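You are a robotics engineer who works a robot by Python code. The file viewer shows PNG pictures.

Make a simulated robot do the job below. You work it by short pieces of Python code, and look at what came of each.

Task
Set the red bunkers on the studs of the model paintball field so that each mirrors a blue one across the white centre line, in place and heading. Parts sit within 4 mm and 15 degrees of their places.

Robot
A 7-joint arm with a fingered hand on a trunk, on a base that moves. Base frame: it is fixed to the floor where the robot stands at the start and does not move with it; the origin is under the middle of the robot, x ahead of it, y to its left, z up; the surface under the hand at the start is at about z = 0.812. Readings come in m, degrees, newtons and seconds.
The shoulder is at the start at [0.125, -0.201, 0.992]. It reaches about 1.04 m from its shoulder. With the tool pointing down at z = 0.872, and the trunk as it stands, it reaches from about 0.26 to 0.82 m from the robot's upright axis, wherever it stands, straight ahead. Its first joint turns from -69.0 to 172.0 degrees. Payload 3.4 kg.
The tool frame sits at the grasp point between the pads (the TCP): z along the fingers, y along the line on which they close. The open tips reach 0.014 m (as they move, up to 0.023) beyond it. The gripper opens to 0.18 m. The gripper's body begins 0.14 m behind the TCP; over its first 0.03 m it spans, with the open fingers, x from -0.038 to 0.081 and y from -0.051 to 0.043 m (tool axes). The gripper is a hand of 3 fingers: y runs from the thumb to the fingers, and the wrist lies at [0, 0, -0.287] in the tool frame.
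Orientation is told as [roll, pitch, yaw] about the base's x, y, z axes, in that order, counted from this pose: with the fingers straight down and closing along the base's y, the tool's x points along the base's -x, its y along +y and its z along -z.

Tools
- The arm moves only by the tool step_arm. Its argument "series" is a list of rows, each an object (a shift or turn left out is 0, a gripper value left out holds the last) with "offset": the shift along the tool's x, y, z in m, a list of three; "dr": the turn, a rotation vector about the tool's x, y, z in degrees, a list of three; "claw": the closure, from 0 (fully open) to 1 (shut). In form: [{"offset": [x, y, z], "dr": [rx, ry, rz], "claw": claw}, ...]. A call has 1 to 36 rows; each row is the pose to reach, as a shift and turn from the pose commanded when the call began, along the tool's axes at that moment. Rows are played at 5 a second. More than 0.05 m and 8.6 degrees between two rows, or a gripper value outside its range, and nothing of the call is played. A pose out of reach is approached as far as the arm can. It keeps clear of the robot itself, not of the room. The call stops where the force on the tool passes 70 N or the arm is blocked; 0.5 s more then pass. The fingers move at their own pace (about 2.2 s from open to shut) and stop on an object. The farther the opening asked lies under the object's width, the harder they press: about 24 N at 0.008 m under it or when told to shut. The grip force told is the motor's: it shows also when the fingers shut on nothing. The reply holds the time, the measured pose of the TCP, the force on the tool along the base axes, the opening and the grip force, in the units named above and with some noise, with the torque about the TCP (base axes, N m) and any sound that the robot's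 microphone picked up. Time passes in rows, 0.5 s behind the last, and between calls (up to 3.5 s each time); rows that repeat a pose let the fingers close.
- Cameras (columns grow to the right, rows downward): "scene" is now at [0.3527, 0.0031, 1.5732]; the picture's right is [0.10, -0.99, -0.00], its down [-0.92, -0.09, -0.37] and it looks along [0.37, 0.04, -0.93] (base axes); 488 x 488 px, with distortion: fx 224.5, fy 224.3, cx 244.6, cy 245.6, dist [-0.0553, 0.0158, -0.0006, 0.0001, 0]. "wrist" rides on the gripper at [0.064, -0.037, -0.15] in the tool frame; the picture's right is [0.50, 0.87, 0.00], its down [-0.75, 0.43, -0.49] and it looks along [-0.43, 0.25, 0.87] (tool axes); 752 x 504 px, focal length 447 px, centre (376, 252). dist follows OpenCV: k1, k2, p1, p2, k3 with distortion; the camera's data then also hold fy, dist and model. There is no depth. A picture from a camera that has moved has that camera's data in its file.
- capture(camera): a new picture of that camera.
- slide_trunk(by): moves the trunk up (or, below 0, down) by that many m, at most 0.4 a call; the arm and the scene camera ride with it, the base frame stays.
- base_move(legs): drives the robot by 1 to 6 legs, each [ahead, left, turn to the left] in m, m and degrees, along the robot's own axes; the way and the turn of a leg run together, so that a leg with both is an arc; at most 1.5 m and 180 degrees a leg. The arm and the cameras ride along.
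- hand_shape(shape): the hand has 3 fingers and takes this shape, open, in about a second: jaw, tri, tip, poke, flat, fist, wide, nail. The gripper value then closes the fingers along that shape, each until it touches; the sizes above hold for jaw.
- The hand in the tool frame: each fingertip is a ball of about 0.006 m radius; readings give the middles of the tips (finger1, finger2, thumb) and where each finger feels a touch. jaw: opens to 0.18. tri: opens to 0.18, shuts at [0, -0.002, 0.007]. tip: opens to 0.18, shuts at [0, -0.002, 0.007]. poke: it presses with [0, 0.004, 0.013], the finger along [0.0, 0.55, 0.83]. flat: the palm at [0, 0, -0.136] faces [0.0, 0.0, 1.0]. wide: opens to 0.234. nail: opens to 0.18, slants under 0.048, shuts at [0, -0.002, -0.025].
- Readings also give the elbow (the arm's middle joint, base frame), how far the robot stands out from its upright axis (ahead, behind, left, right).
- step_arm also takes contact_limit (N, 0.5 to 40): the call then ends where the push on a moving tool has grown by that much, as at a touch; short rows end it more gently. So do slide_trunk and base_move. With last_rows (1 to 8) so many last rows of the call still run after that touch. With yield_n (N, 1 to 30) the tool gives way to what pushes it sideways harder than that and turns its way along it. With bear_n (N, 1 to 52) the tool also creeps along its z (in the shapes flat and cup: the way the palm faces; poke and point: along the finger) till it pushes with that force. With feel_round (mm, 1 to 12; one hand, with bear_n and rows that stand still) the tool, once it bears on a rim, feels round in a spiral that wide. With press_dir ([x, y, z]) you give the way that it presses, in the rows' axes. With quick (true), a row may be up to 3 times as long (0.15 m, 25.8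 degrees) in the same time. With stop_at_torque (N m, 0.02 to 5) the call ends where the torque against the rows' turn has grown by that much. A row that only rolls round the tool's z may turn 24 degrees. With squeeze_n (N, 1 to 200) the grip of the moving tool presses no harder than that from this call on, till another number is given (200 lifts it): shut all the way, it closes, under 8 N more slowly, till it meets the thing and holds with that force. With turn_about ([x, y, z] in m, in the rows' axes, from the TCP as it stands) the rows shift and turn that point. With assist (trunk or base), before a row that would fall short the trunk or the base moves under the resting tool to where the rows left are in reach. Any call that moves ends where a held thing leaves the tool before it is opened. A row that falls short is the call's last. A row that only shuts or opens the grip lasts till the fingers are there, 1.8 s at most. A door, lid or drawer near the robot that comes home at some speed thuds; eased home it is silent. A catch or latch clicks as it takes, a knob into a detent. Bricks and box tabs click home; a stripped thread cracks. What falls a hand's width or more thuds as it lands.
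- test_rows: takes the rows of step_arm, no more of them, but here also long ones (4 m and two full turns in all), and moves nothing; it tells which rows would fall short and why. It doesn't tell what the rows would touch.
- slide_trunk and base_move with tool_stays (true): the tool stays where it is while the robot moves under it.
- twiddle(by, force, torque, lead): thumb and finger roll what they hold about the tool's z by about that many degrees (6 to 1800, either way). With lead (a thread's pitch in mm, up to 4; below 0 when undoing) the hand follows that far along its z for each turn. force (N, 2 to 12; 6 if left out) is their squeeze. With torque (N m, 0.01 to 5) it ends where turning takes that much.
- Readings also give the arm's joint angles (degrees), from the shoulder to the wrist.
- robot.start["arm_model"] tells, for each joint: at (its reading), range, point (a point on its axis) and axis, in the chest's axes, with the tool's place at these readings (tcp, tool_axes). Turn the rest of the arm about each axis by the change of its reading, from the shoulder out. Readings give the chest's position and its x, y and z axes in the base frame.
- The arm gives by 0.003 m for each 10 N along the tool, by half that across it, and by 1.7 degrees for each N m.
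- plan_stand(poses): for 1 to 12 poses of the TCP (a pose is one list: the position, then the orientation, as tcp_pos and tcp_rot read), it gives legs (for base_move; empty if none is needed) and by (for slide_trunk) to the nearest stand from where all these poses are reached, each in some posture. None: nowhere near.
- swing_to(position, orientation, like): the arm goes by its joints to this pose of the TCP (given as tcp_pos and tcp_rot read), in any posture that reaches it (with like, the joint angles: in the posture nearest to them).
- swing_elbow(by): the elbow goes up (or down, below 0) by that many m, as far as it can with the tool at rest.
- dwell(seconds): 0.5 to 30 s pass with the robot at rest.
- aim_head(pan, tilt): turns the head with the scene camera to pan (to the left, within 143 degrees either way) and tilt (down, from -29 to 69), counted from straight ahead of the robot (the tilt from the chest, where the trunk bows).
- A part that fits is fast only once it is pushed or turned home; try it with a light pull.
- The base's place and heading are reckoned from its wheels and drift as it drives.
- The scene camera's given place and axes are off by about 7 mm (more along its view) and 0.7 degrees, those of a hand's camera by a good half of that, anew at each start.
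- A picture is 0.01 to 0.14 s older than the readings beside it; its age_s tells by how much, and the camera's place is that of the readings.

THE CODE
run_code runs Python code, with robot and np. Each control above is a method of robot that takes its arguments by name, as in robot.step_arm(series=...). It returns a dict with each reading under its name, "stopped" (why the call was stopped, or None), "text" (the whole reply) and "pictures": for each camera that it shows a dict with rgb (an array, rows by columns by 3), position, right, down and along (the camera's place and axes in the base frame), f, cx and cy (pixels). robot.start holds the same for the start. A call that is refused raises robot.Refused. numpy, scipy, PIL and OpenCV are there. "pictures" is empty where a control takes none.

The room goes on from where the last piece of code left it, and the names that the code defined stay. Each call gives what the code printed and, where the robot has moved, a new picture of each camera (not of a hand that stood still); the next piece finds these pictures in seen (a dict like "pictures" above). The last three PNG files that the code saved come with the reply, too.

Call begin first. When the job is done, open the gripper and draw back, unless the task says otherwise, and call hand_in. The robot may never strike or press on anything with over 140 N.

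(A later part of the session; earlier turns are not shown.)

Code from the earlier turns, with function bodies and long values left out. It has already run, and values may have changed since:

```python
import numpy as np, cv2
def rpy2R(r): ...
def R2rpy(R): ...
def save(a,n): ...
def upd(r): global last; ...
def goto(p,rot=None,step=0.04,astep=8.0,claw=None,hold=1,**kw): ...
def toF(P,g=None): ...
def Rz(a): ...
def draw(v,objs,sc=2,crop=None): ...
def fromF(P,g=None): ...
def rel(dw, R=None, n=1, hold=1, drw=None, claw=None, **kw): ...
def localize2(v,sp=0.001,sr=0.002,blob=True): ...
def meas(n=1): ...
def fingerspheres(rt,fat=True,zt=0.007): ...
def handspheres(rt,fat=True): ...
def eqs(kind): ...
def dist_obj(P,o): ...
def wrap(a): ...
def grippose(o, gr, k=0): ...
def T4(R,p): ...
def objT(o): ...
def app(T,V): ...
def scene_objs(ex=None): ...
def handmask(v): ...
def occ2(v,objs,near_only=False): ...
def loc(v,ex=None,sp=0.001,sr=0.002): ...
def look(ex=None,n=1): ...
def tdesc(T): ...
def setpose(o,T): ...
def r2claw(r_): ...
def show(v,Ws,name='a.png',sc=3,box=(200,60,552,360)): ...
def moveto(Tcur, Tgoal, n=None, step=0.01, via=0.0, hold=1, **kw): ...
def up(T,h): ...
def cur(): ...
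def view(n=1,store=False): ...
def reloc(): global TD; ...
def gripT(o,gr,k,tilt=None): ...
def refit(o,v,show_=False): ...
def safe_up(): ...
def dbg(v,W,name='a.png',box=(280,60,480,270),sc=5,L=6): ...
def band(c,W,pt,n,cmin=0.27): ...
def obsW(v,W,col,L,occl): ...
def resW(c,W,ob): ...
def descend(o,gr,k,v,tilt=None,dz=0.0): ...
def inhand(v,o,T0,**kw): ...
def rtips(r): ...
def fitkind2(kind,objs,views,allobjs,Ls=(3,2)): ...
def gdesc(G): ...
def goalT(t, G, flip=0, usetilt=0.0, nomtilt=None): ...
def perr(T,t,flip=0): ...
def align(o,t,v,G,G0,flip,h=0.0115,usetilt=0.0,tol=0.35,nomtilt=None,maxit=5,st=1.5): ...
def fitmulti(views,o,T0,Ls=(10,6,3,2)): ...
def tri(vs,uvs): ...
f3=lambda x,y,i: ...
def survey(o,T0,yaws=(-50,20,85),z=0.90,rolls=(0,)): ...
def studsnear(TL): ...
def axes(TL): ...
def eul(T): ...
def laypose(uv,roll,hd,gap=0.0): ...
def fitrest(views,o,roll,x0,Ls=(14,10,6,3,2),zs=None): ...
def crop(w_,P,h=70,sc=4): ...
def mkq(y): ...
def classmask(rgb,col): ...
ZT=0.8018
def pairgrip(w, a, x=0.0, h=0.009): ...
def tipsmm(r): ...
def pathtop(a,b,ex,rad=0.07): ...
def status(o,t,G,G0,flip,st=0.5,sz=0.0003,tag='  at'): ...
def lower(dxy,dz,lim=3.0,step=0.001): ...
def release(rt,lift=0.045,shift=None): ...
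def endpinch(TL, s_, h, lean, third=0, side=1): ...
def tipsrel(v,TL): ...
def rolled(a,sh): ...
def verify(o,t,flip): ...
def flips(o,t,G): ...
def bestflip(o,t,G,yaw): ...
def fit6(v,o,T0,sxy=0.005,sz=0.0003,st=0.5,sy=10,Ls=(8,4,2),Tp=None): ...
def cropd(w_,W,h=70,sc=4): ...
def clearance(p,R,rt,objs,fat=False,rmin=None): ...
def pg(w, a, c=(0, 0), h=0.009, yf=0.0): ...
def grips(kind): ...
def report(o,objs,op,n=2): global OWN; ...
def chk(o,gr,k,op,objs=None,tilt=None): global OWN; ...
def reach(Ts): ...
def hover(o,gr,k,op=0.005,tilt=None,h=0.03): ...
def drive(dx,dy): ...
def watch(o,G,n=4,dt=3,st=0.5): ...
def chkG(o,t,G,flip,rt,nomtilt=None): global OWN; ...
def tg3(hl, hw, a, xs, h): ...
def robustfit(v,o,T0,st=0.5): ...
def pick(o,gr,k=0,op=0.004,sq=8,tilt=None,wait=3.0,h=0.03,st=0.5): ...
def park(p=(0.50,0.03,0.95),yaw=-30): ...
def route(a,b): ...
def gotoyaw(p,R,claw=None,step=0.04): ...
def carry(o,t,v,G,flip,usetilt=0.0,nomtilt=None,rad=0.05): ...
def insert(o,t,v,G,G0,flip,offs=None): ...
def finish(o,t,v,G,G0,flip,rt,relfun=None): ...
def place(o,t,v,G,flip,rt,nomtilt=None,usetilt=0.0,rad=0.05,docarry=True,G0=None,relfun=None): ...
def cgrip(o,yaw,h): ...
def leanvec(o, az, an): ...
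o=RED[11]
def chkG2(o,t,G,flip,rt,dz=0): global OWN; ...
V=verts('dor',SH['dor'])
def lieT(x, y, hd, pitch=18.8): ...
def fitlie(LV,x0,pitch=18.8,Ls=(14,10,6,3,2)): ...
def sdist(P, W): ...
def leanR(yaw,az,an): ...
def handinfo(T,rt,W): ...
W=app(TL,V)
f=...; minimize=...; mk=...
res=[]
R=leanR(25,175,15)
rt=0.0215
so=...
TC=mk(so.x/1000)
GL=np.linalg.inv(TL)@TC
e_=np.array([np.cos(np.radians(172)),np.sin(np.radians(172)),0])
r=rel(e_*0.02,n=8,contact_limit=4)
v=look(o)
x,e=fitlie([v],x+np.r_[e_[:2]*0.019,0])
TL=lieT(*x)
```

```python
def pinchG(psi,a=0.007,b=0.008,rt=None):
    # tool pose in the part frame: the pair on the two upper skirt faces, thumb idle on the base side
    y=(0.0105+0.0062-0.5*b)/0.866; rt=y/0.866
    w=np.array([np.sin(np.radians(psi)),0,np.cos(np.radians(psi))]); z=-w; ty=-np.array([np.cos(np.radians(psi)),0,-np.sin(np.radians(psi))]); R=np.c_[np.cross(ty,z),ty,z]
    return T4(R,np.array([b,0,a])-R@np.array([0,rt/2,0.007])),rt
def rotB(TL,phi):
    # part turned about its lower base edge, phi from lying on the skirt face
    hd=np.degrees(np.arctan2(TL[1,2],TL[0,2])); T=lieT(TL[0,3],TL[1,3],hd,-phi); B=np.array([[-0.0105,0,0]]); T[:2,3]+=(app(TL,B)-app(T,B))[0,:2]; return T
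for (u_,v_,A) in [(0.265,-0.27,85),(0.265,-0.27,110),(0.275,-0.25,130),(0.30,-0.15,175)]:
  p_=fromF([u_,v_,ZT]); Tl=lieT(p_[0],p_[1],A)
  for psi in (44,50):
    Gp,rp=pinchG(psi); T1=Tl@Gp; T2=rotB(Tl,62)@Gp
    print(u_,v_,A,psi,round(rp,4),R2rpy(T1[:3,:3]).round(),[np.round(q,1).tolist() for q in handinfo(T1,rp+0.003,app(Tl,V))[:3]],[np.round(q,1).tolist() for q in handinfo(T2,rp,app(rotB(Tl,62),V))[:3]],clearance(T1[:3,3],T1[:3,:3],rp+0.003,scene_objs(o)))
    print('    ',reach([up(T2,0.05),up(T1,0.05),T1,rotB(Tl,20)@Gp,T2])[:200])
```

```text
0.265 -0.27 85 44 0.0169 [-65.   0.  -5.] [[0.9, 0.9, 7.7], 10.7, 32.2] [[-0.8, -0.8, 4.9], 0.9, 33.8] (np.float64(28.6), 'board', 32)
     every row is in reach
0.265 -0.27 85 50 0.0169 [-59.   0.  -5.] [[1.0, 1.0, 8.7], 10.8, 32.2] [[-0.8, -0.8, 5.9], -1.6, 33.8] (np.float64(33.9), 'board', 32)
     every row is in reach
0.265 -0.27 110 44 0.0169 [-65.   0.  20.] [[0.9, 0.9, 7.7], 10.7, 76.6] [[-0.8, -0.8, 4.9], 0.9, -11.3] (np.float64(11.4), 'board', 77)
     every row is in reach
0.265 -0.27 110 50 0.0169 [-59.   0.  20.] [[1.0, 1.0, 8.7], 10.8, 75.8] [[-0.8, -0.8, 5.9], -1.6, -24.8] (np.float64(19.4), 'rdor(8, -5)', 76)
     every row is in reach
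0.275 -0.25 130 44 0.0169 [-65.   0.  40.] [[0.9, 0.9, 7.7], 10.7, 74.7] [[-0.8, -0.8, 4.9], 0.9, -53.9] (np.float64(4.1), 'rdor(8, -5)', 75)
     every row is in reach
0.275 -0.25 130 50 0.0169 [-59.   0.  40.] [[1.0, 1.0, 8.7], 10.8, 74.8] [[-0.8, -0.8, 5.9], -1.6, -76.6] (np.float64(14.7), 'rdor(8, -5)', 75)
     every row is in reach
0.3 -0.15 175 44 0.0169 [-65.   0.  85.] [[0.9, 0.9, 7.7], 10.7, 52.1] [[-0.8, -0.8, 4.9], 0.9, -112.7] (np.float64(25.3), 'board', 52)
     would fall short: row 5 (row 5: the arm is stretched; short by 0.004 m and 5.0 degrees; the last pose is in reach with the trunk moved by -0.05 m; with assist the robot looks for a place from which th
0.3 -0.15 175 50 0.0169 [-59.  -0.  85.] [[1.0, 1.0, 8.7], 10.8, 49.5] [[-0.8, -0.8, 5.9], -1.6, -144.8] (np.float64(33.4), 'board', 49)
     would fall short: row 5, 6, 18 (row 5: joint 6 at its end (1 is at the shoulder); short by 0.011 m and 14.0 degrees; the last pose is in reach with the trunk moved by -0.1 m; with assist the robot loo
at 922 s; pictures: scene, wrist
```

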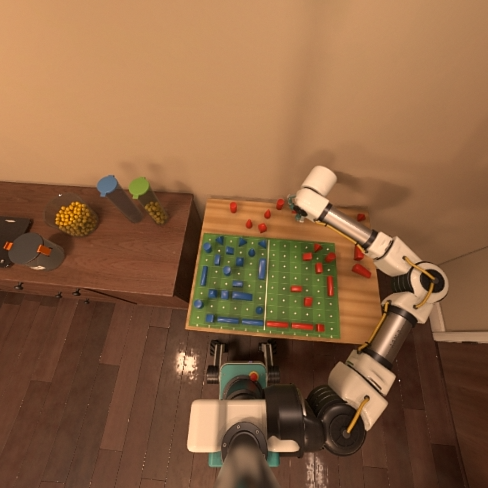

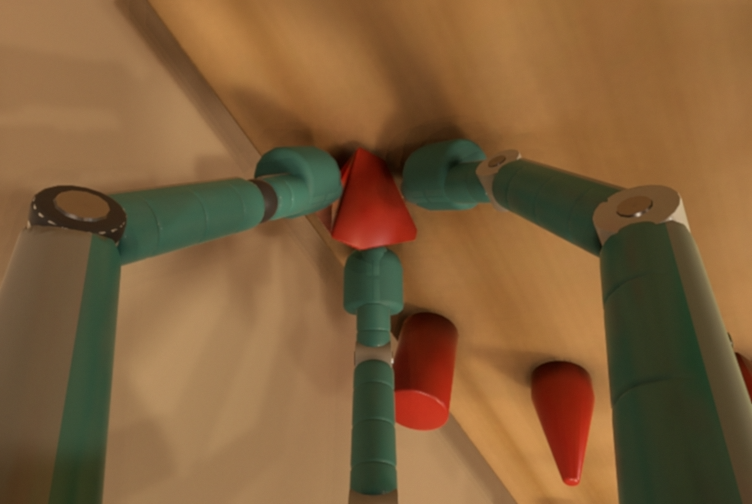

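```python
e_=np.array([np.cos(np.radians(180)),np.sin(np.radians(180)),0])
r=rel(e_*0.045,n=15,contact_limit=4); print(r['stopped'],r['force'],r.get('touch'))
v=look(o); x,e=fitlie([v],x+np.r_[e_[:2]*0.045,0]); TL=lieT(*x); print(x.round(4),e,toF(TL[:3,3]))
W=app(TL,V); com=app(TL,np.array([[0,0,0.0135]]))[0]; R=leanR(x[2]-90,0,0); rt=0.0225
so=minimize(lambda x:f(x/1000),[-3,0],method='Nelder-Mead',options=dict(xatol=0.3,fatol=0.1,initial_simplex=[[-3,0],[0,0],[-3,3]])); TC=mk(so.x/1000); GL=np.linalg.inv(TL)@TC; print(handinfo(TC,rt,W)[:3])
r=upd(robot.step_arm(series=[{'claw':r2claw(0.025)}]*2)); v=look(o)
r=moveto(v['T'],up(TC,0.005),step=0.004); v=look(o); r=moveto(v['T'],up(TC,0.0007),step=0.002,contact_limit=3)
r=upd(robot.step_arm(series=[{'claw':r2claw(0.020)}]*2)); print(tipsmm(r),r.get('touch'))
v=look(o); x,e=fitlie([v],x); TL=lieT(*x); print(x.round(4),e,handinfo(v['T'],0.020,app(TL,V))[:3])
save(cropd(v,app(TL,V),70,4),'a.png')
```

```text
None [-0.4, -0.3, 0.7] None
[ 7.674000e-01 -2.100000e-02  1.098881e+02] (95, 0.2) [ 0.27659583 -0.13030099  0.81555167]
(array([2.96335567, 3.04998122, 2.8981423 ]), np.float64(1.0000000000000009), np.float64(29.58290102316663))
[[17.1, 9.5, 6.6], [-17.2, 9.4, 8.1], [0.1, -20.0, 6.9]] None
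[ 7.675000e-01 -2.080000e-02  1.102194e+02] (74, 0.47) (array([0.52173101, 1.20652877, 0.50474488]), np.float64(1.3146441181403068), np.float64(29.460095254597917))
at 932 s; pictures: scene, wrist, a.png
```

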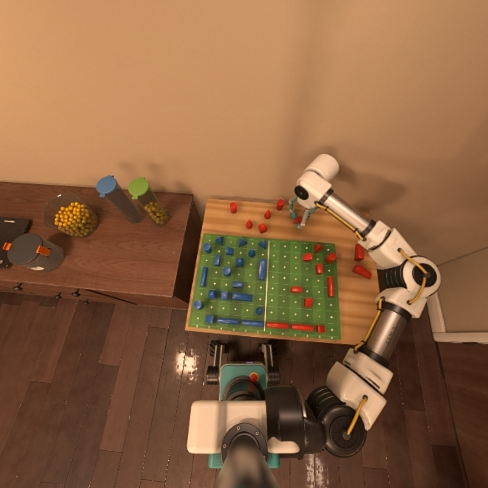

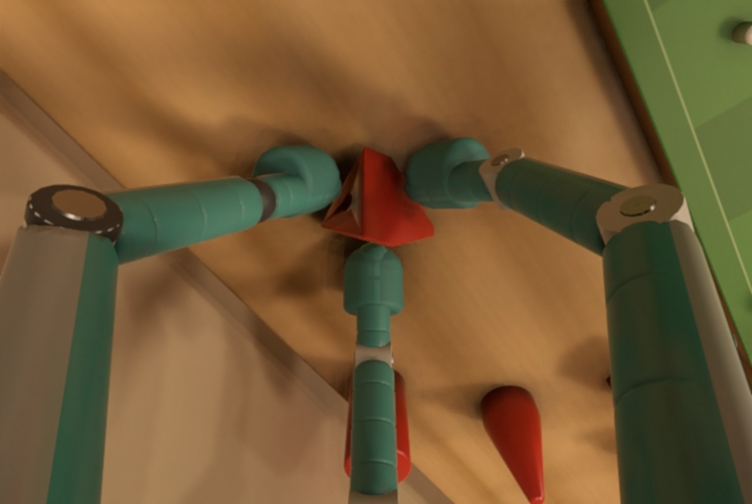

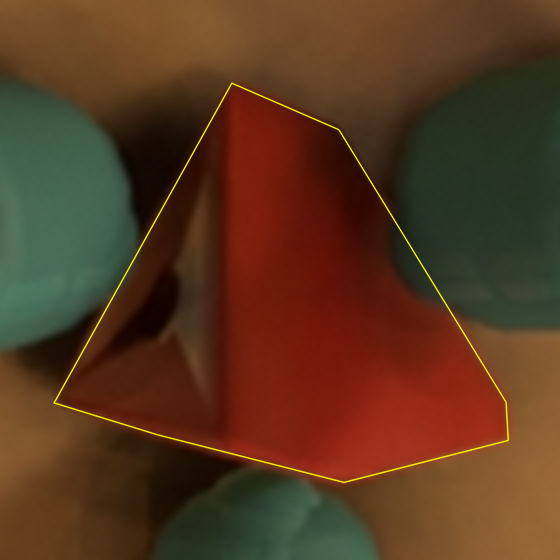

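```python
Gc=np.linalg.inv(TL)@v['T']; p_=fromF([0.265,-0.265,ZT]); Tg=lieT(p_[0],p_[1],85)
r=moveto(v['T'],Tg@Gc,step=0.005,contact_limit=4); print(r['stopped'],r.get('touch'))
v=look(o); T_=v['T']@np.linalg.inv(Gc); x,e=fitlie([v],[T_[0,3],T_[1,3],85]); TL=lieT(*x); print(x.round(4),e,handinfo(v['T'],0.020,app(TL,V))[:3])
o['pose'][:2]=x[:2]
r=release(0.025,lift=0.05); v=look(o,2); x,e=fitlie([v],x,Ls=(6,3,2)); TL=lieT(*x); print(x.round(4),e,toF(TL[:3,3]),v['ns'],v['nl'],v['dp'][:3])
save(cropd(v,app(TL,V),70,4),'a.png')
for psi in (36,40,44):
    Gp,rp=pinchG(psi); T1=TL@Gp; T2=rotB(TL,66)@Gp
    print(psi,round(rp,4),R2rpy(T1[:3,:3]).round(),[np.round(q,1).tolist() for q in handinfo(T1,rp+0.005,app(TL,V))[:3]],[np.round(q,1).tolist() for q in handinfo(T2,rp,app(rotB(TL,66),V))[:3]],clearance(T1[:3,3],T1[:3,:3],rp+0.005,scene_objs(o)))
    S=handspheres(rp+0.005,False); P=app(T1,S[:,:3]); print('   others',sorted([(round((dist_obj(P,b)-S[:,3]).min()*1000),b['kind']) for b in scene_objs(o)])[:3])
    print('    ',reach([up(T2,0.05),up(T1,0.05),T1,rotB(TL,20)@Gp,T2])[:200])
```

```text
None None
[ 0.744  -0.152  85.2798] (76, 0.5) (array([-1.15714924, -1.53673612,  5.30223582]), np.float64(1.5523380920652308), np.float64(32.89673083911005))
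  open [[21.9, 13.1, 7.8], [-21.4, 13.7, 6.8], [0.9, -24.9, 7.8]] None
[ 0.7441 -0.1499 85.4454] (104, 0.17) [ 0.26439152 -0.26073685  0.81555167] 0 2 [ 7.87647655e-05  7.35677602e-04 -1.73816678e-03]
36 0.0169 [-73.   0.  -5.] [[1.9, 1.9, 8.9], 9.7, 32.7] [[-0.8, -0.8, 3.9], 1.6, 34.3] (np.float64(21.5), 'board', 33)
   others [(8, 'cone'), (19, 'tem'), (22, 'cone')]
     every row is in reach
40 0.0169 [-69.   0.  -5.] [[2.0, 2.0, 9.2], 9.7, 32.7] [[-0.8, -0.8, 4.3], -0.1, 34.3] (np.float64(23.6), 'board', 33)
   others [(24, 'cone'), (35, 'dor'), (36, 'can')]
     every row is in reach
44 0.0169 [-65.   0.  -5.] [[2.0, 2.0, 9.7], 9.8, 32.7] [[-0.8, -0.8, 4.9], -1.8, 34.2] (np.float64(26.6), 'board', 33)
   others [(34, 'dor'), (42, 'cone'), (43, 'can')]
     every row is in reach
at 942 s; pictures: scene, wrist, a.png
```

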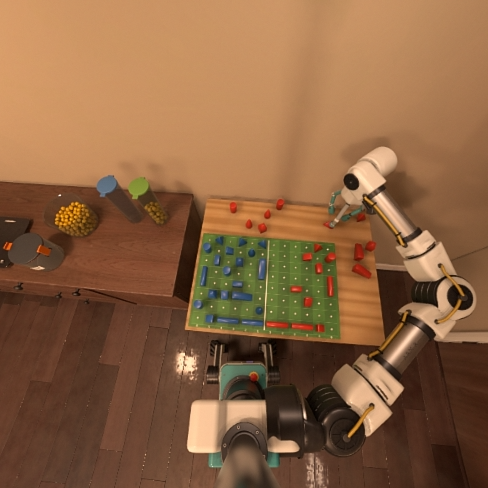

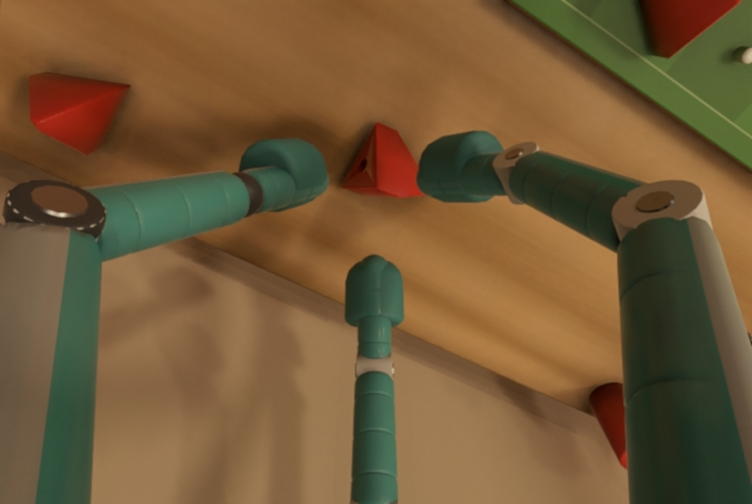

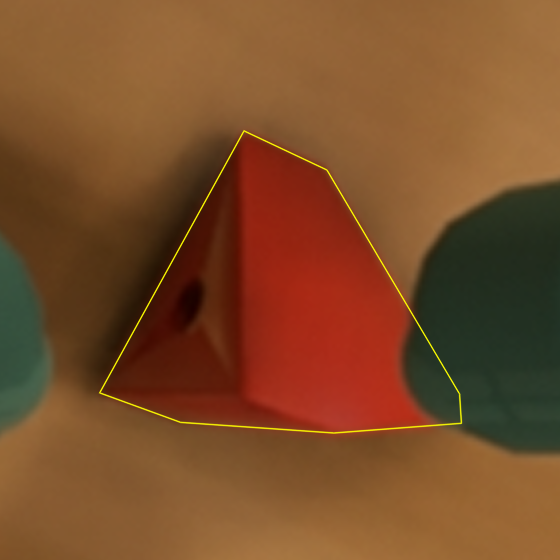

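```python
Gp,rp=pinchG(44,a=0.0072,b=0.006); T1=TL@Gp; print(rp)
r=upd(robot.step_arm(series=[{'claw':r2claw(rp+0.007)}]*2))
Th=up(T1,0.06); r=goto(Th[:3,3],Th[:3,:3],step=0.02,astep=6); print(r['text'])
v=look(o,2); x2,e=fitlie([v],x,Ls=(10,6,3,2)); print(x2.round(4),e,((v['T']-Th)[:3,3]*1000).round(1),v['ns'],v['nl'],v['dp'].round(4))
save(draw(v,[app(lieT(*x2),V)]+scene_objs(o),1),'a.png')
s=robot.capture(camera='scene')['pictures']['scene']['rgb']; save(cv2.resize(s[130:330,200:430],None,fx=4,fy=4,interpolation=cv2.INTER_CUBIC),'b.png')
```

```text
0.018267738373984606
time: 946.5
tcp_pos: [0.7448, -0.1377, 0.8894]
tcp_rot: [-64.9, -0.2, -4.6]
force: [0.5, 1.0, 0.6]
moment: [0.01, -0.04, -0.02]
finger_gap: 0.0373
finger_force: 0.0
shape: tip
fingertips: [[0.0219, 0.0131, 0.0078], [-0.0214, 0.0137, 0.0068], [0.0009, -0.0249, 0.0078]]
joint angles: [128.6, 19.7, -131.9, 87.2, 82.6, -116.2, -31.1]
elbow: [0.4914, -0.0871, 1.1538]
joints allow a turn about the tool's z of: [200.0, -140.0]
trunk travel left (down, up): [-0.145, 0.397]
robot x, y, heading: [0.0312, 0.2184, -0.1]
stands out: [0.783, 0.282, 0.266, 0.396]
chest position: [0.1247, 0.2174, 1.0369]
chest axes: [[0.9575, 0.0014, -0.2885], [-0.0005, 1.0, 0.0032], [0.2885, -0.0029, 0.9575]]
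head pan, tilt: [-0.1, 68.0]
[ 0.7445 -0.1495 85.6304] (139, 0.05) [ 0.3 -0.9 -1. ] 0 1 [-0.0004 -0.0001  0.0001 -0.0001  0.     -0.0002]
at 947 s; pictures: scene, wrist, a.png, b.png
```

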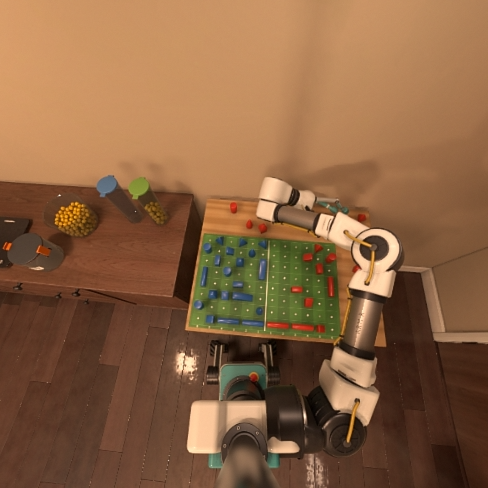

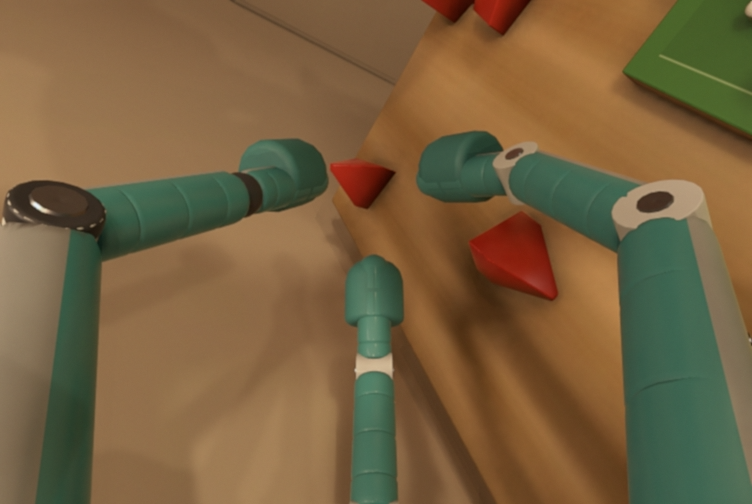

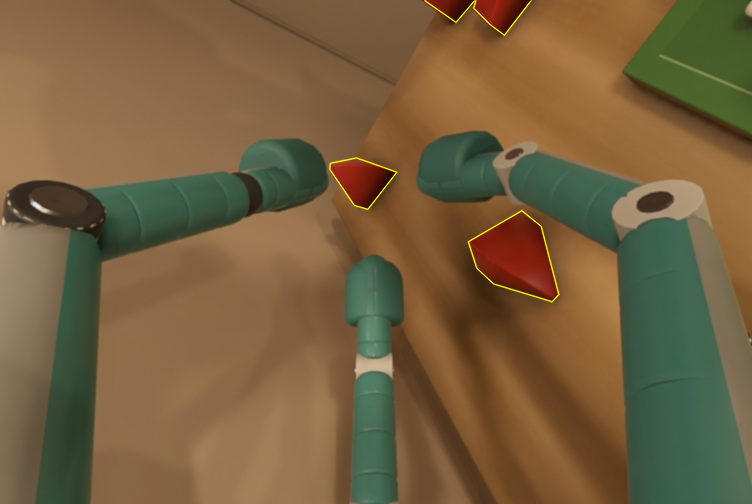

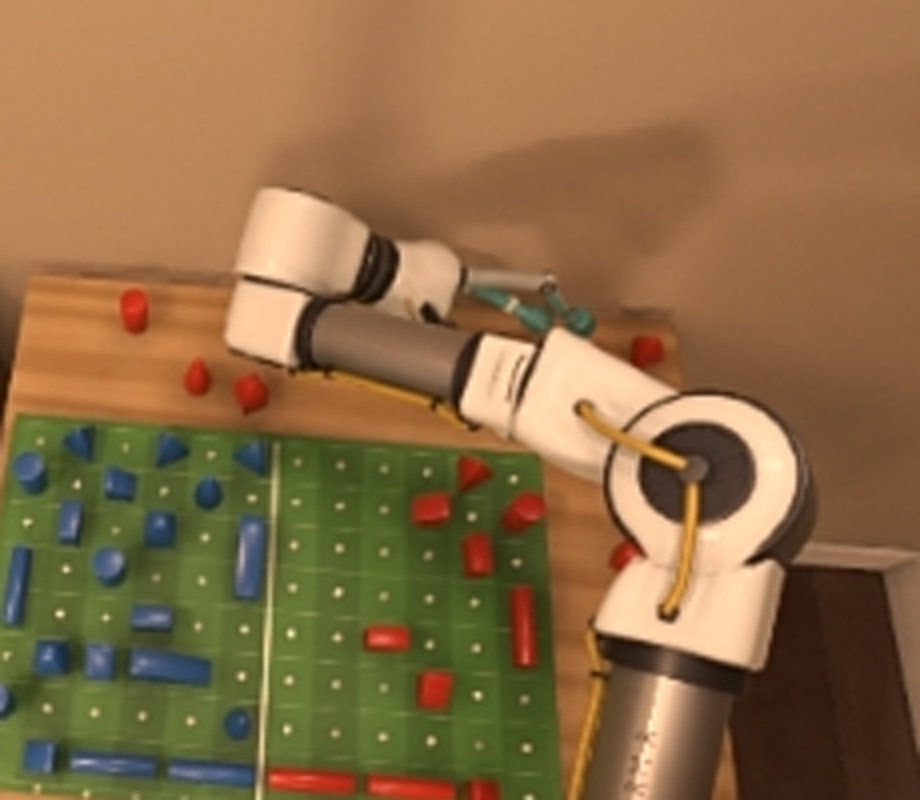

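```python
x=x2; TL=lieT(*x)
r=moveto(v['T'],up(TL@Gp,0.02),step=0.008,contact_limit=3); assert not r['stopped']
v=look(o,2); x,e=fitlie([v],x,Ls=(6,3,2)); TL=lieT(*x); print(x.round(4),e,((v['T']-TL@Gp)[:3,3]*1000).round(1))
r=moveto(v['T'],TL@Gp,step=0.004,contact_limit=3); assert not r['stopped']
v=look(o,2); x,e=fitlie([v],x,Ls=(6,3,2)); TL=lieT(*x); print(x.round(4),e,((v['T']-TL@Gp)[:3,3]*1000).round(1))
print((app(np.linalg.inv(TL)@v['T'],v['tips'])*1000).round(1))
save(cropd(v,app(TL,V),70,4),'a.png')
```

```text
[ 0.744  -0.1481 85.4927] (108, 0.06) [-0.4  0.7 20.5]
[ 0.7444 -0.1491 85.6515] (112, 0.06) [-1.  -1.3 -0.5]
[[  1.6 -22.8   8.4]
 [  2.   20.5   9.3]
 [ 29.   -2.  -18.1]]
at 952 s; pictures: scene, wrist, a.png
```

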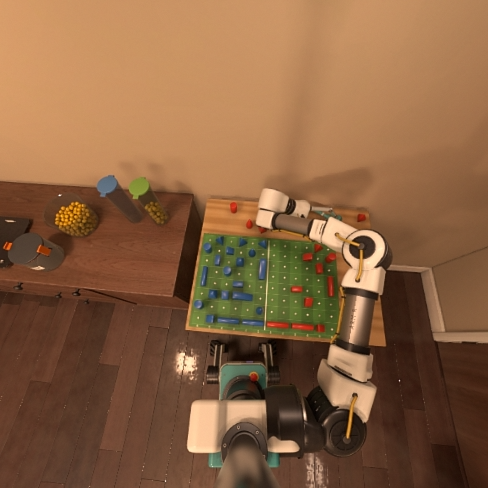

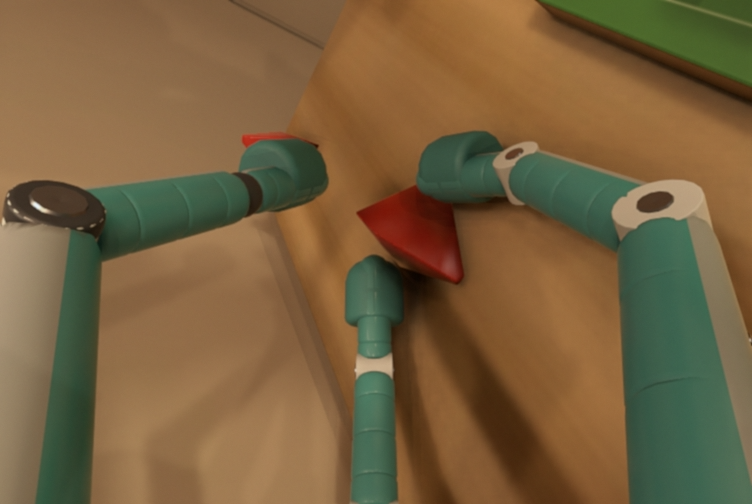

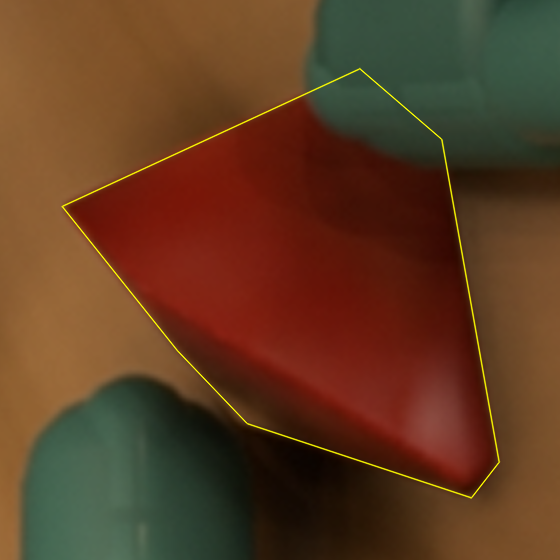

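```python
r=rel(TL[:3,:3]@np.array([0.0006,0.0011,0.0016]))
r=upd(robot.step_arm(series=[{'claw':r2claw(0.0145)}]*3,squeeze_n=5)); r=upd(robot.dwell(seconds=1.0)); print(tipsmm(r),r['finger_force'],r.get('touch'))
v=look(o,2); T,e=fit6(v,o,TL,sxy=0.003,sz=0.002,st=8,sy=8,Ls=(10,6,3,2)); print(e,'axis elev',np.degrees(np.arcsin(T[2,2])).round(1),'zmin',(app(T,V)[:,2].min()-ZT)*1000)
print((app(np.linalg.inv(T)@v['T'],v['tips'])*1000).round(1))
save(cropd(v,app(T,V),70,4),'a.png')
```

```text
[[13.6, 7.9, 7.4], [-12.9, 8.1, 8.0], [0.1, -14.4, 8.0]] 0.0 [[0.0108, 0.0104, 0.0119], [-0.01, 0.0101, 0.0127], None]
(90, 164, 0.04, 0.07) axis elev -17.0 zmin 0.23359005084166995
[[  7.3 -13.2   7.8]
 [  7.3  15.4   5.7]
 [ 23.3  -0.1  -7.7]]
at 956 s; pictures: scene, wrist, a.png
```

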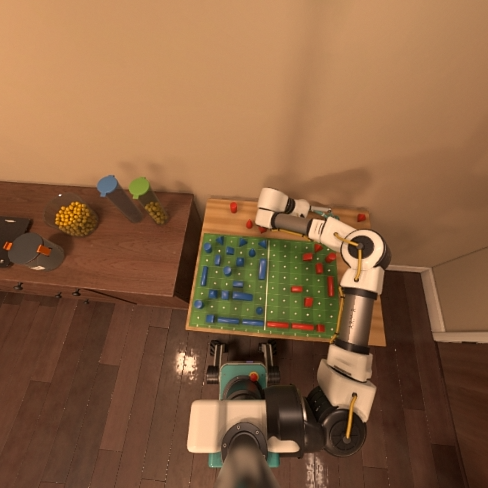

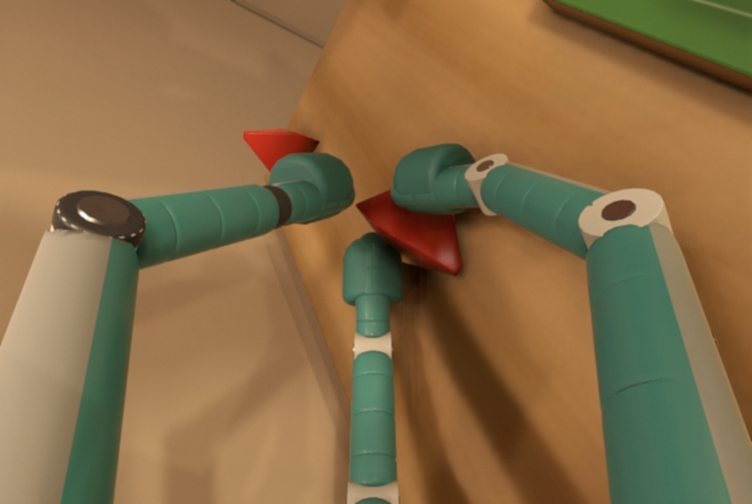

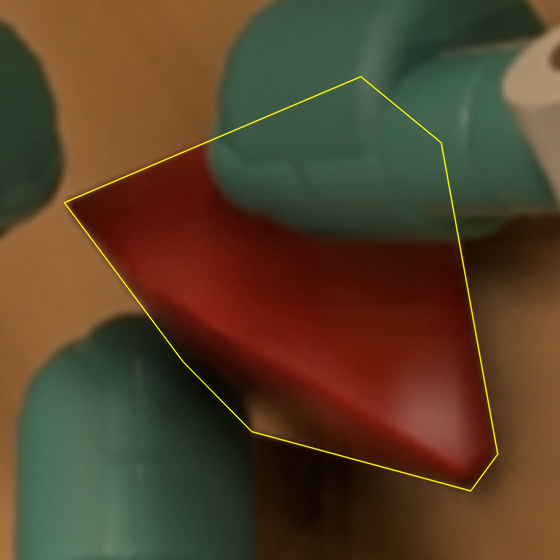

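```python
Q=np.linalg.inv(T)@v['T']; print([None if a is None else (app(Q,np.array([a]))[0]*1000).round(1).tolist() for a in v['r']['touch']])
r=upd(robot.step_arm(series=[{'claw':r2claw(0.0125)}]*3)); r=upd(robot.dwell(seconds=1.0)); print(tipsmm(r),r['finger_force'],r.get('touch'))
def lst(G,tag=''):
    v=look(o,1); T,e=fit6(v,o,v['T']@G,sxy=0.003,sz=0.003,st=8,sy=8,Ls=(10,6,3,2)); Q=np.linalg.inv(T)@v['T']
    print(tag,e,'elev',np.degrees(np.arcsin(T[2,2])).round(1),'zmin',((app(T,V)[:,2].min()-ZT)*1000).round(1),'tips',(app(Q,v['tips'])*1000).round(1).tolist(),'z',((app(v['T'],v['tips'])[:,2]-ZT)*1000).round(1),v['r']['finger_force'],[None if a is None else (app(Q,np.array([a]))[0]*1000).round(1).tolist() for a in (v['r'].get('touch') or [])])
    return v,T,np.linalg.inv(Q)
v,T,G=lst(np.linalg.inv(v['T'])@T)
r=rel([0,0,0.003],n=3); v,T,G=lst(G)
save(cropd(v,app(T,V),70,4),'a.png')
```

```text
[[2.0, -9.7, 5.4], [1.4, 9.7, 4.1], None]
[[11.5, 3.0, 4.7], [-10.1, 2.4, 6.7], [0.2, -11.5, 5.2]] 5.3 [[0.0083, 0.005, 0.0104], [-0.0082, 0.0048, 0.0116], [-0.0001, -0.0072, 0.0048]]
 (88, 164, 0.07, 0.01) elev -16.6 zmin 0.1 tips [[13.4, -11.3, 5.8], [12.1, 10.2, 2.9], [23.6, -0.2, -4.8]] z [24.7 24.5 37.7] 4.8 [[7.6, -7.8, 2.5], [7.5, 8.3, 2.7], [20.2, -0.1, -2.0]]
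 (79, 164, 0.08, -0.05) elev -16.2 zmin -0.3 tips [[15.9, -9.5, 3.5], [15.2, 8.9, 3.5], [23.9, 0.1, -5.1]] z [27.5 27.  37.6] 4.9 [[9.5, -5.3, 0.7], [8.6, 6.3, 0.3], [20.7, 0.0, -1.8]]
at 960 s; pictures: scene, wrist, a.png
```

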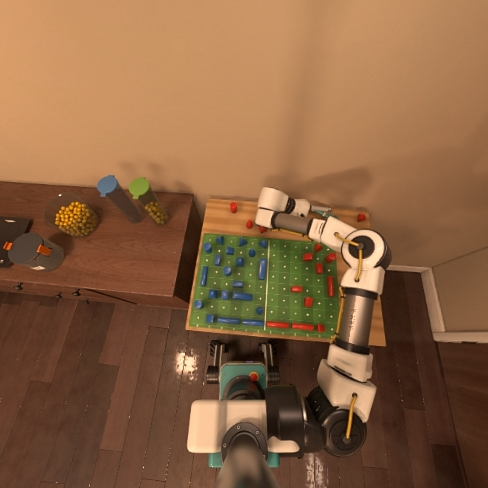

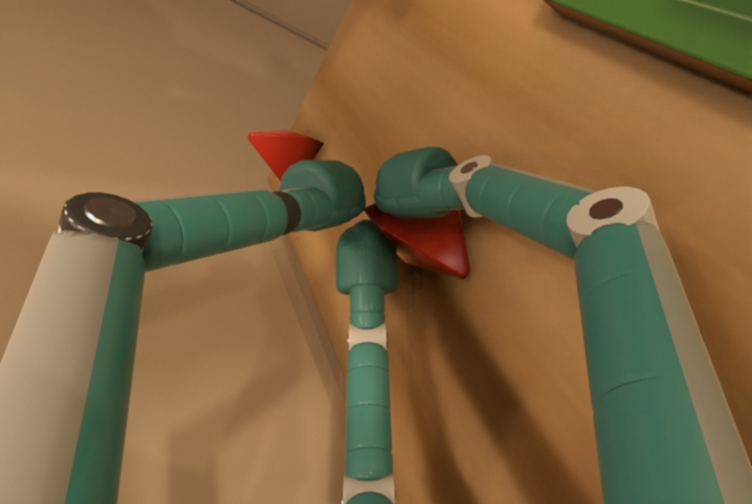

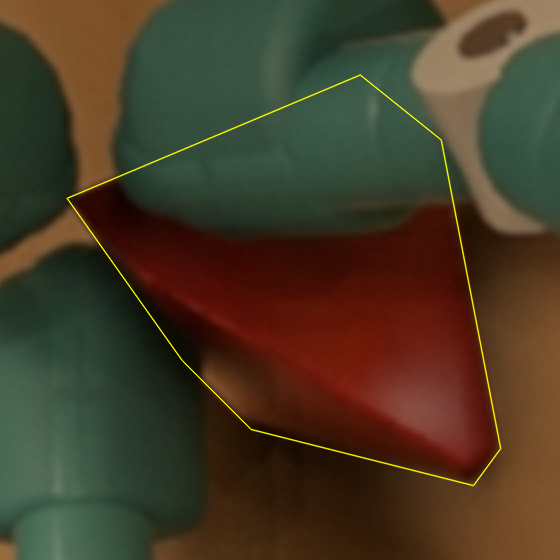

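```python
r=upd(robot.step_arm(series=[{'claw':r2claw(0.024)}]*3)); r=rel([0,0,0.05],n=5)
p=np.r_[x[:2],ZT+0.075]; r=goto(p,[0,0,-5],step=0.02,astep=7,claw=r2claw(0.016))
v=look(o,2); x,e=fitlie([v],x,Ls=(10,6,3,2)); TL=lieT(*x); print(x.round(4),e)
save(cropd(v,app(TL,V),70,4),'a.png')
```

```text
[ 0.7446 -0.1491 85.4354] (75, 0.1)
at 967 s; pictures: scene, wrist, a.png
```

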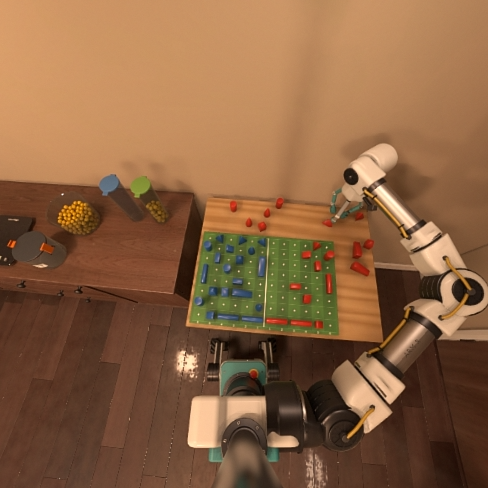

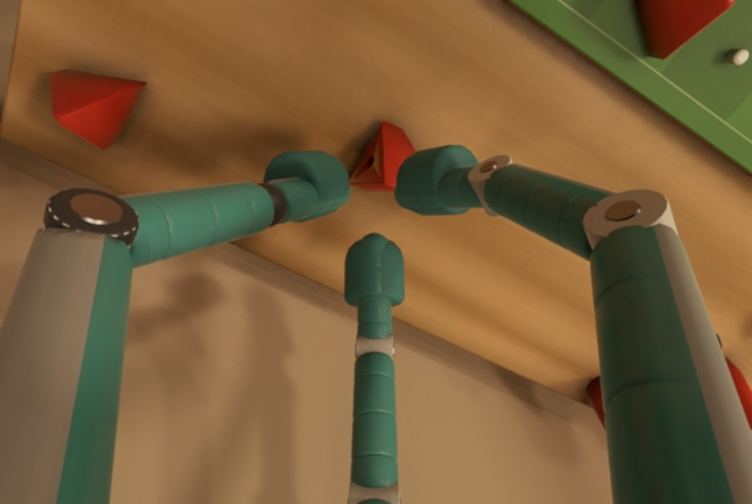

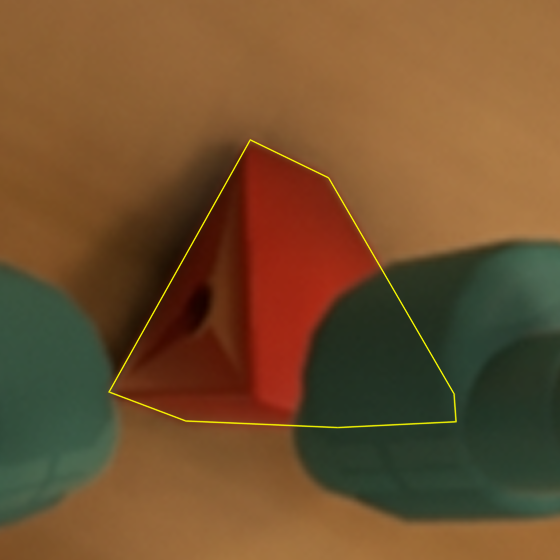

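```python
r=upd(robot.step_arm(series=[{'claw':r2claw(0.010)}]*3)); v=look(o); print(tipsmm(v['r']))
pm=np.array([0,0.005,0.007])
def pairT(P,yaw):
    R=rpy2R([0,0,yaw]); return T4(R,P-R@pm)
P0=app(TL,np.array([[0.0175,0,0.0045]]))[0]
r=moveto(v['T'],pairT(P0+[0,0,0.008],x[2]-90),step=0.008); v=look(o,2); x,e=fitlie([v],x,Ls=(6,3,2)); TL=lieT(*x); print(x.round(4),e)
P0=app(TL,np.array([[0.0175,0,0.0045]]))[0]; d=P0-app(v['T'],pm[None])[0]; print(d*1000)
r=lower(d[:2],-d[2]+0.003,lim=1.5,step=0.001)
def lst2(T0,tag=''):
    v=look(o,2); T,e=fit6(v,o,T0,sxy=0.004,sz=0.003,st=10,sy=6,Ls=(12,8,5,3,2)); Q=np.linalg.inv(T)@v['T']
    print(tag,e,'phi',np.degrees(np.arcsin(T[2,2])).round(1),'hd',np.degrees(np.arctan2(T[1,1],T[0,1])).round(1),'zmin',((app(T,V)[:,2].min()-ZT)*1000).round(1),'pair',(app(Q,pm[None])[0]*1000).round(1),'z',((app(v['T'],pm[None])[0,2]-ZT)*1000).round(1),'F',v['r']['mean force'],tipsmm(v['r']),[None if a is None else (app(Q,np.array([a]))[0]*1000).round(1).tolist() for a in (v['r'].get('touch') or [])])
    return v,T
v,T=lst2(TL)
save(cropd(v,app(T,V),70,4),'a.png')
```

```text
[[7.7, 4.1, 6.9], [-8.2, 5.1, 6.7], [0.2, -9.4, 6.4]]
[ 0.7454 -0.1506 84.7177] (46, 0.18)
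[-0.9325555  -0.57598805 -5.84365933]
  lower: None [-0.1, 0.4, -0.1] []
 (57, 148, 0.2, 0.01) phi -18.7 hd -5.9 zmin -0.2 pair [16.  -0.4  5.4] z 27.2 F [0.39, 0.03, 0.8] [[9.2, 5.4, 6.9], [-9.2, 5.6, 6.7], [0.2, -9.4, 6.4]] [None, [13.0, 3.4, 6.1], None]
at 972 s; pictures: scene, wrist, a.png
```

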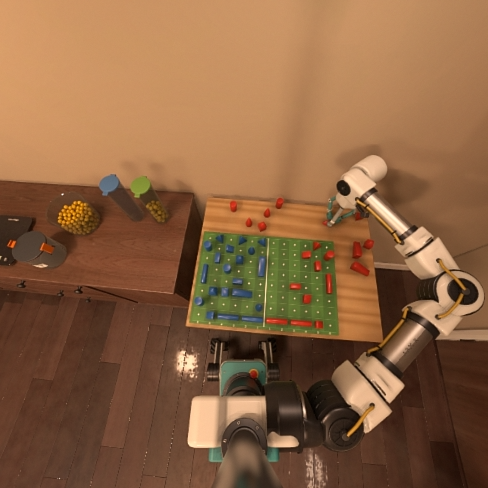

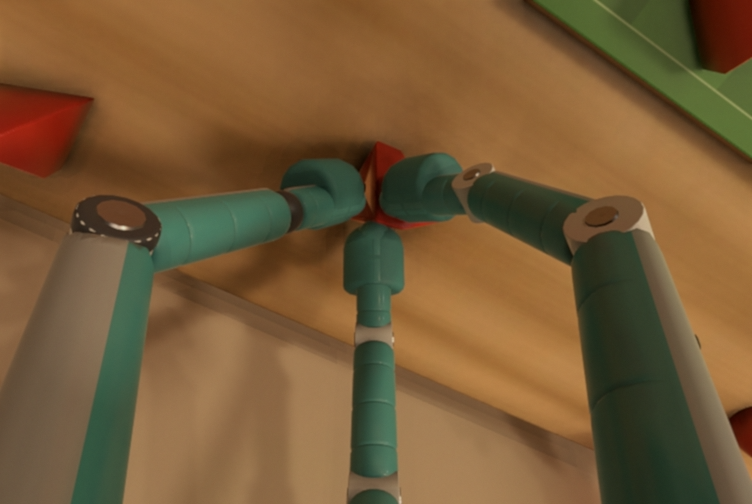

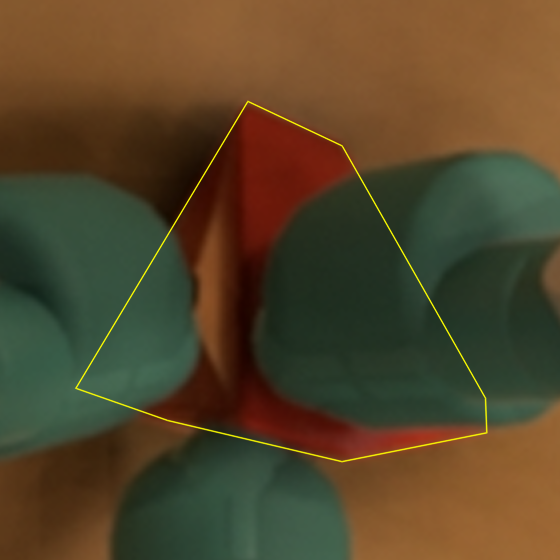

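```python
eA=np.array([np.cos(np.radians(x[2])),np.sin(np.radians(x[2])),0]); ims=[]
r=rel([0,0,-0.0015],n=2); v,T=lst2(T)
r=rel(-eA*0.005+[0,0,-0.0003],n=4); v,T=lst2(rotB(TL,-10)); ims.append(cropd(v,app(T,V),70,4))
r=rel(-eA*0.005+[0,0,-0.0003],n=4); v,T=lst2(rotB(TL,0)); ims.append(cropd(v,app(T,V),70,4))
save(np.hstack(ims),'a.png')
```

```text
(65, 150, 0.16, -0.03) phi -17.1 hd -4.5 zmin -0.5 pair [14.4  0.1  6.5] z 25.3 F [0.07, 0.28, 1.66] [[9.2, 5.4, 6.9], [-9.2, 5.6, 6.7], [0.2, -9.4, 6.4]] [[10.7, -4.8, 6.6], [11.5, 5.5, 6.5], None]
 (67, 152, 0.22, 0.08) phi -7.7 hd -5.1 zmin 0.2 pair [14.3  0.1  6.2] z 25.7 F [-0.04, 0.17, 1.32] [[9.0, 5.0, 6.8], [-9.9, 5.6, 6.4], [0.2, -9.4, 6.4]] [[9.7, -4.7, 7.8], [9.4, 6.9, 7.8], None]
 (65, 151, 0.2, 0.07) phi 0.2 hd -3.9 zmin -0.3 pair [14.7 -0.   6.5] z 25.6 F [0.24, 0.65, 3.45] [[9.8, 4.1, 7.1], [-9.2, 5.9, 7.9], [0.2, -9.4, 6.4]] [[8.2, -7.0, 9.4], [8.5, 5.8, 10.3], None]
at 978 s; pictures: scene, wrist, a.png
```

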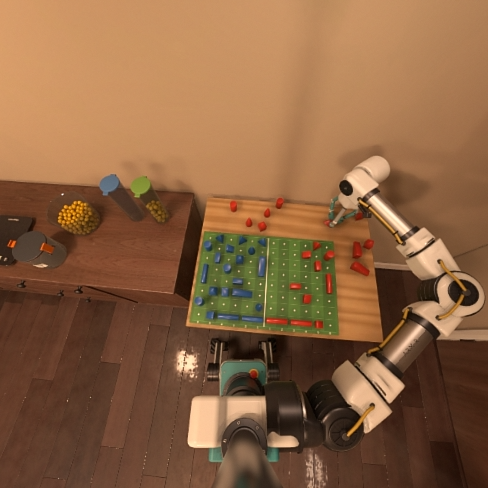

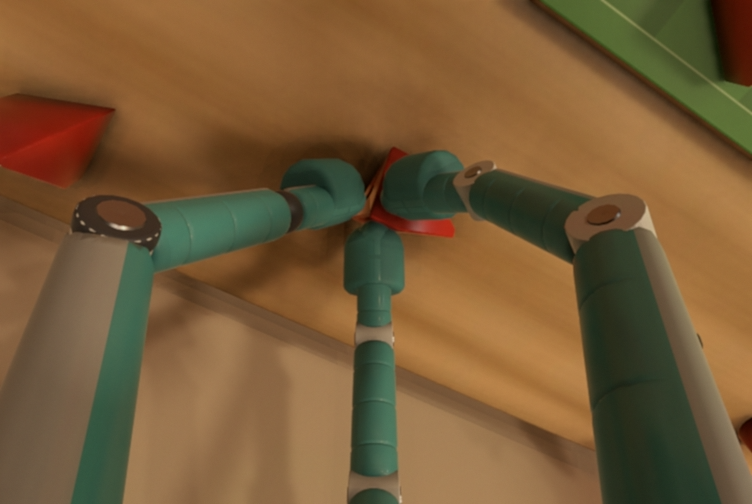

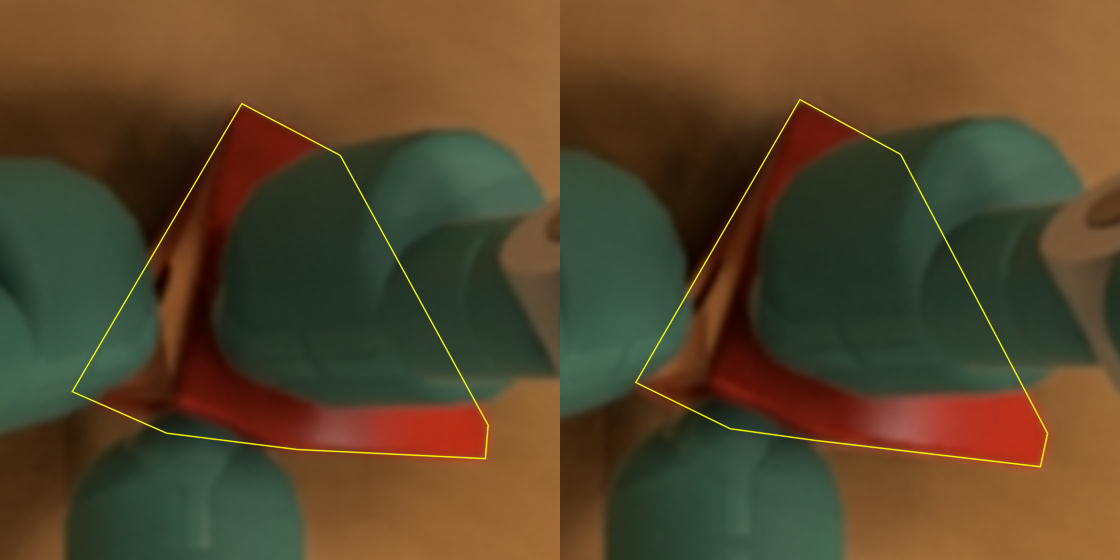

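```python
ims=[]
def tumble(v,T,dphi=10,b=0.0150):
    ph=np.degrees(np.arcsin(T[2,2])); pr=app(np.linalg.inv(T)@v['T'],pm[None])[0]
    hd=np.degrees(np.arctan2(T[1,1],T[0,1]))+90
    T0=lieT(T[0,3],T[1,3],hd,-ph); T1=rotB(T0,ph+dphi)
    P=app(T1,np.array([[b,0,pr[2]+0.0004]]))[0]; d=P-app(v['T'],pm[None])[0]
    r=rel(d,n=4); v,T=lst2(T1,str((d*1000).round(1))); return v,T
for i in range(3):
    v,T=tumble(v,T); ims.append(cropd(v,app(T,V),70,4))
save(np.hstack(ims),'a.png')
```

```text
[-0.8 -4.1  0.8] (73, 152, 0.14, 0.04) phi -0.7 hd -6.1 zmin 1.2 pair [13.9  0.   6.9] z 26.2 F [-0.16, 0.43, 1.98] [[8.6, 4.8, 6.9], [-9.4, 4.7, 7.0], [0.2, -9.4, 6.4]] [[8.3, -6.2, 8.9], [7.0, 6.9, 9.5], None]
[-0.9 -4.   0.1] (63, 152, 0.19, 0.0) phi -0.1 hd -4.1 zmin 0.6 pair [14.7 -0.1  7.1] z 26.6 F [0.03, -0.05, 1.74] [[8.6, 4.8, 6.9], [-9.4, 4.7, 7.0], [0.2, -9.4, 6.4]] [[8.7, -6.2, 9.4], [9.1, 5.7, 9.0], None]
[-0.8 -4.1 -0.2] (69, 152, 0.18, 0.04) phi -0.6 hd -4.2 zmin 1.4 pair [14.3  0.6  6.2] z 26.6 F [-0.37, 1.12, 4.1] [[8.6, 4.8, 6.9], [-8.2, 5.5, 8.3], [0.2, -9.4, 6.4]] [[7.4, -5.0, 9.2], [7.8, 6.8, 9.2], None]
at 983 s; pictures: scene, wrist, a.png
```

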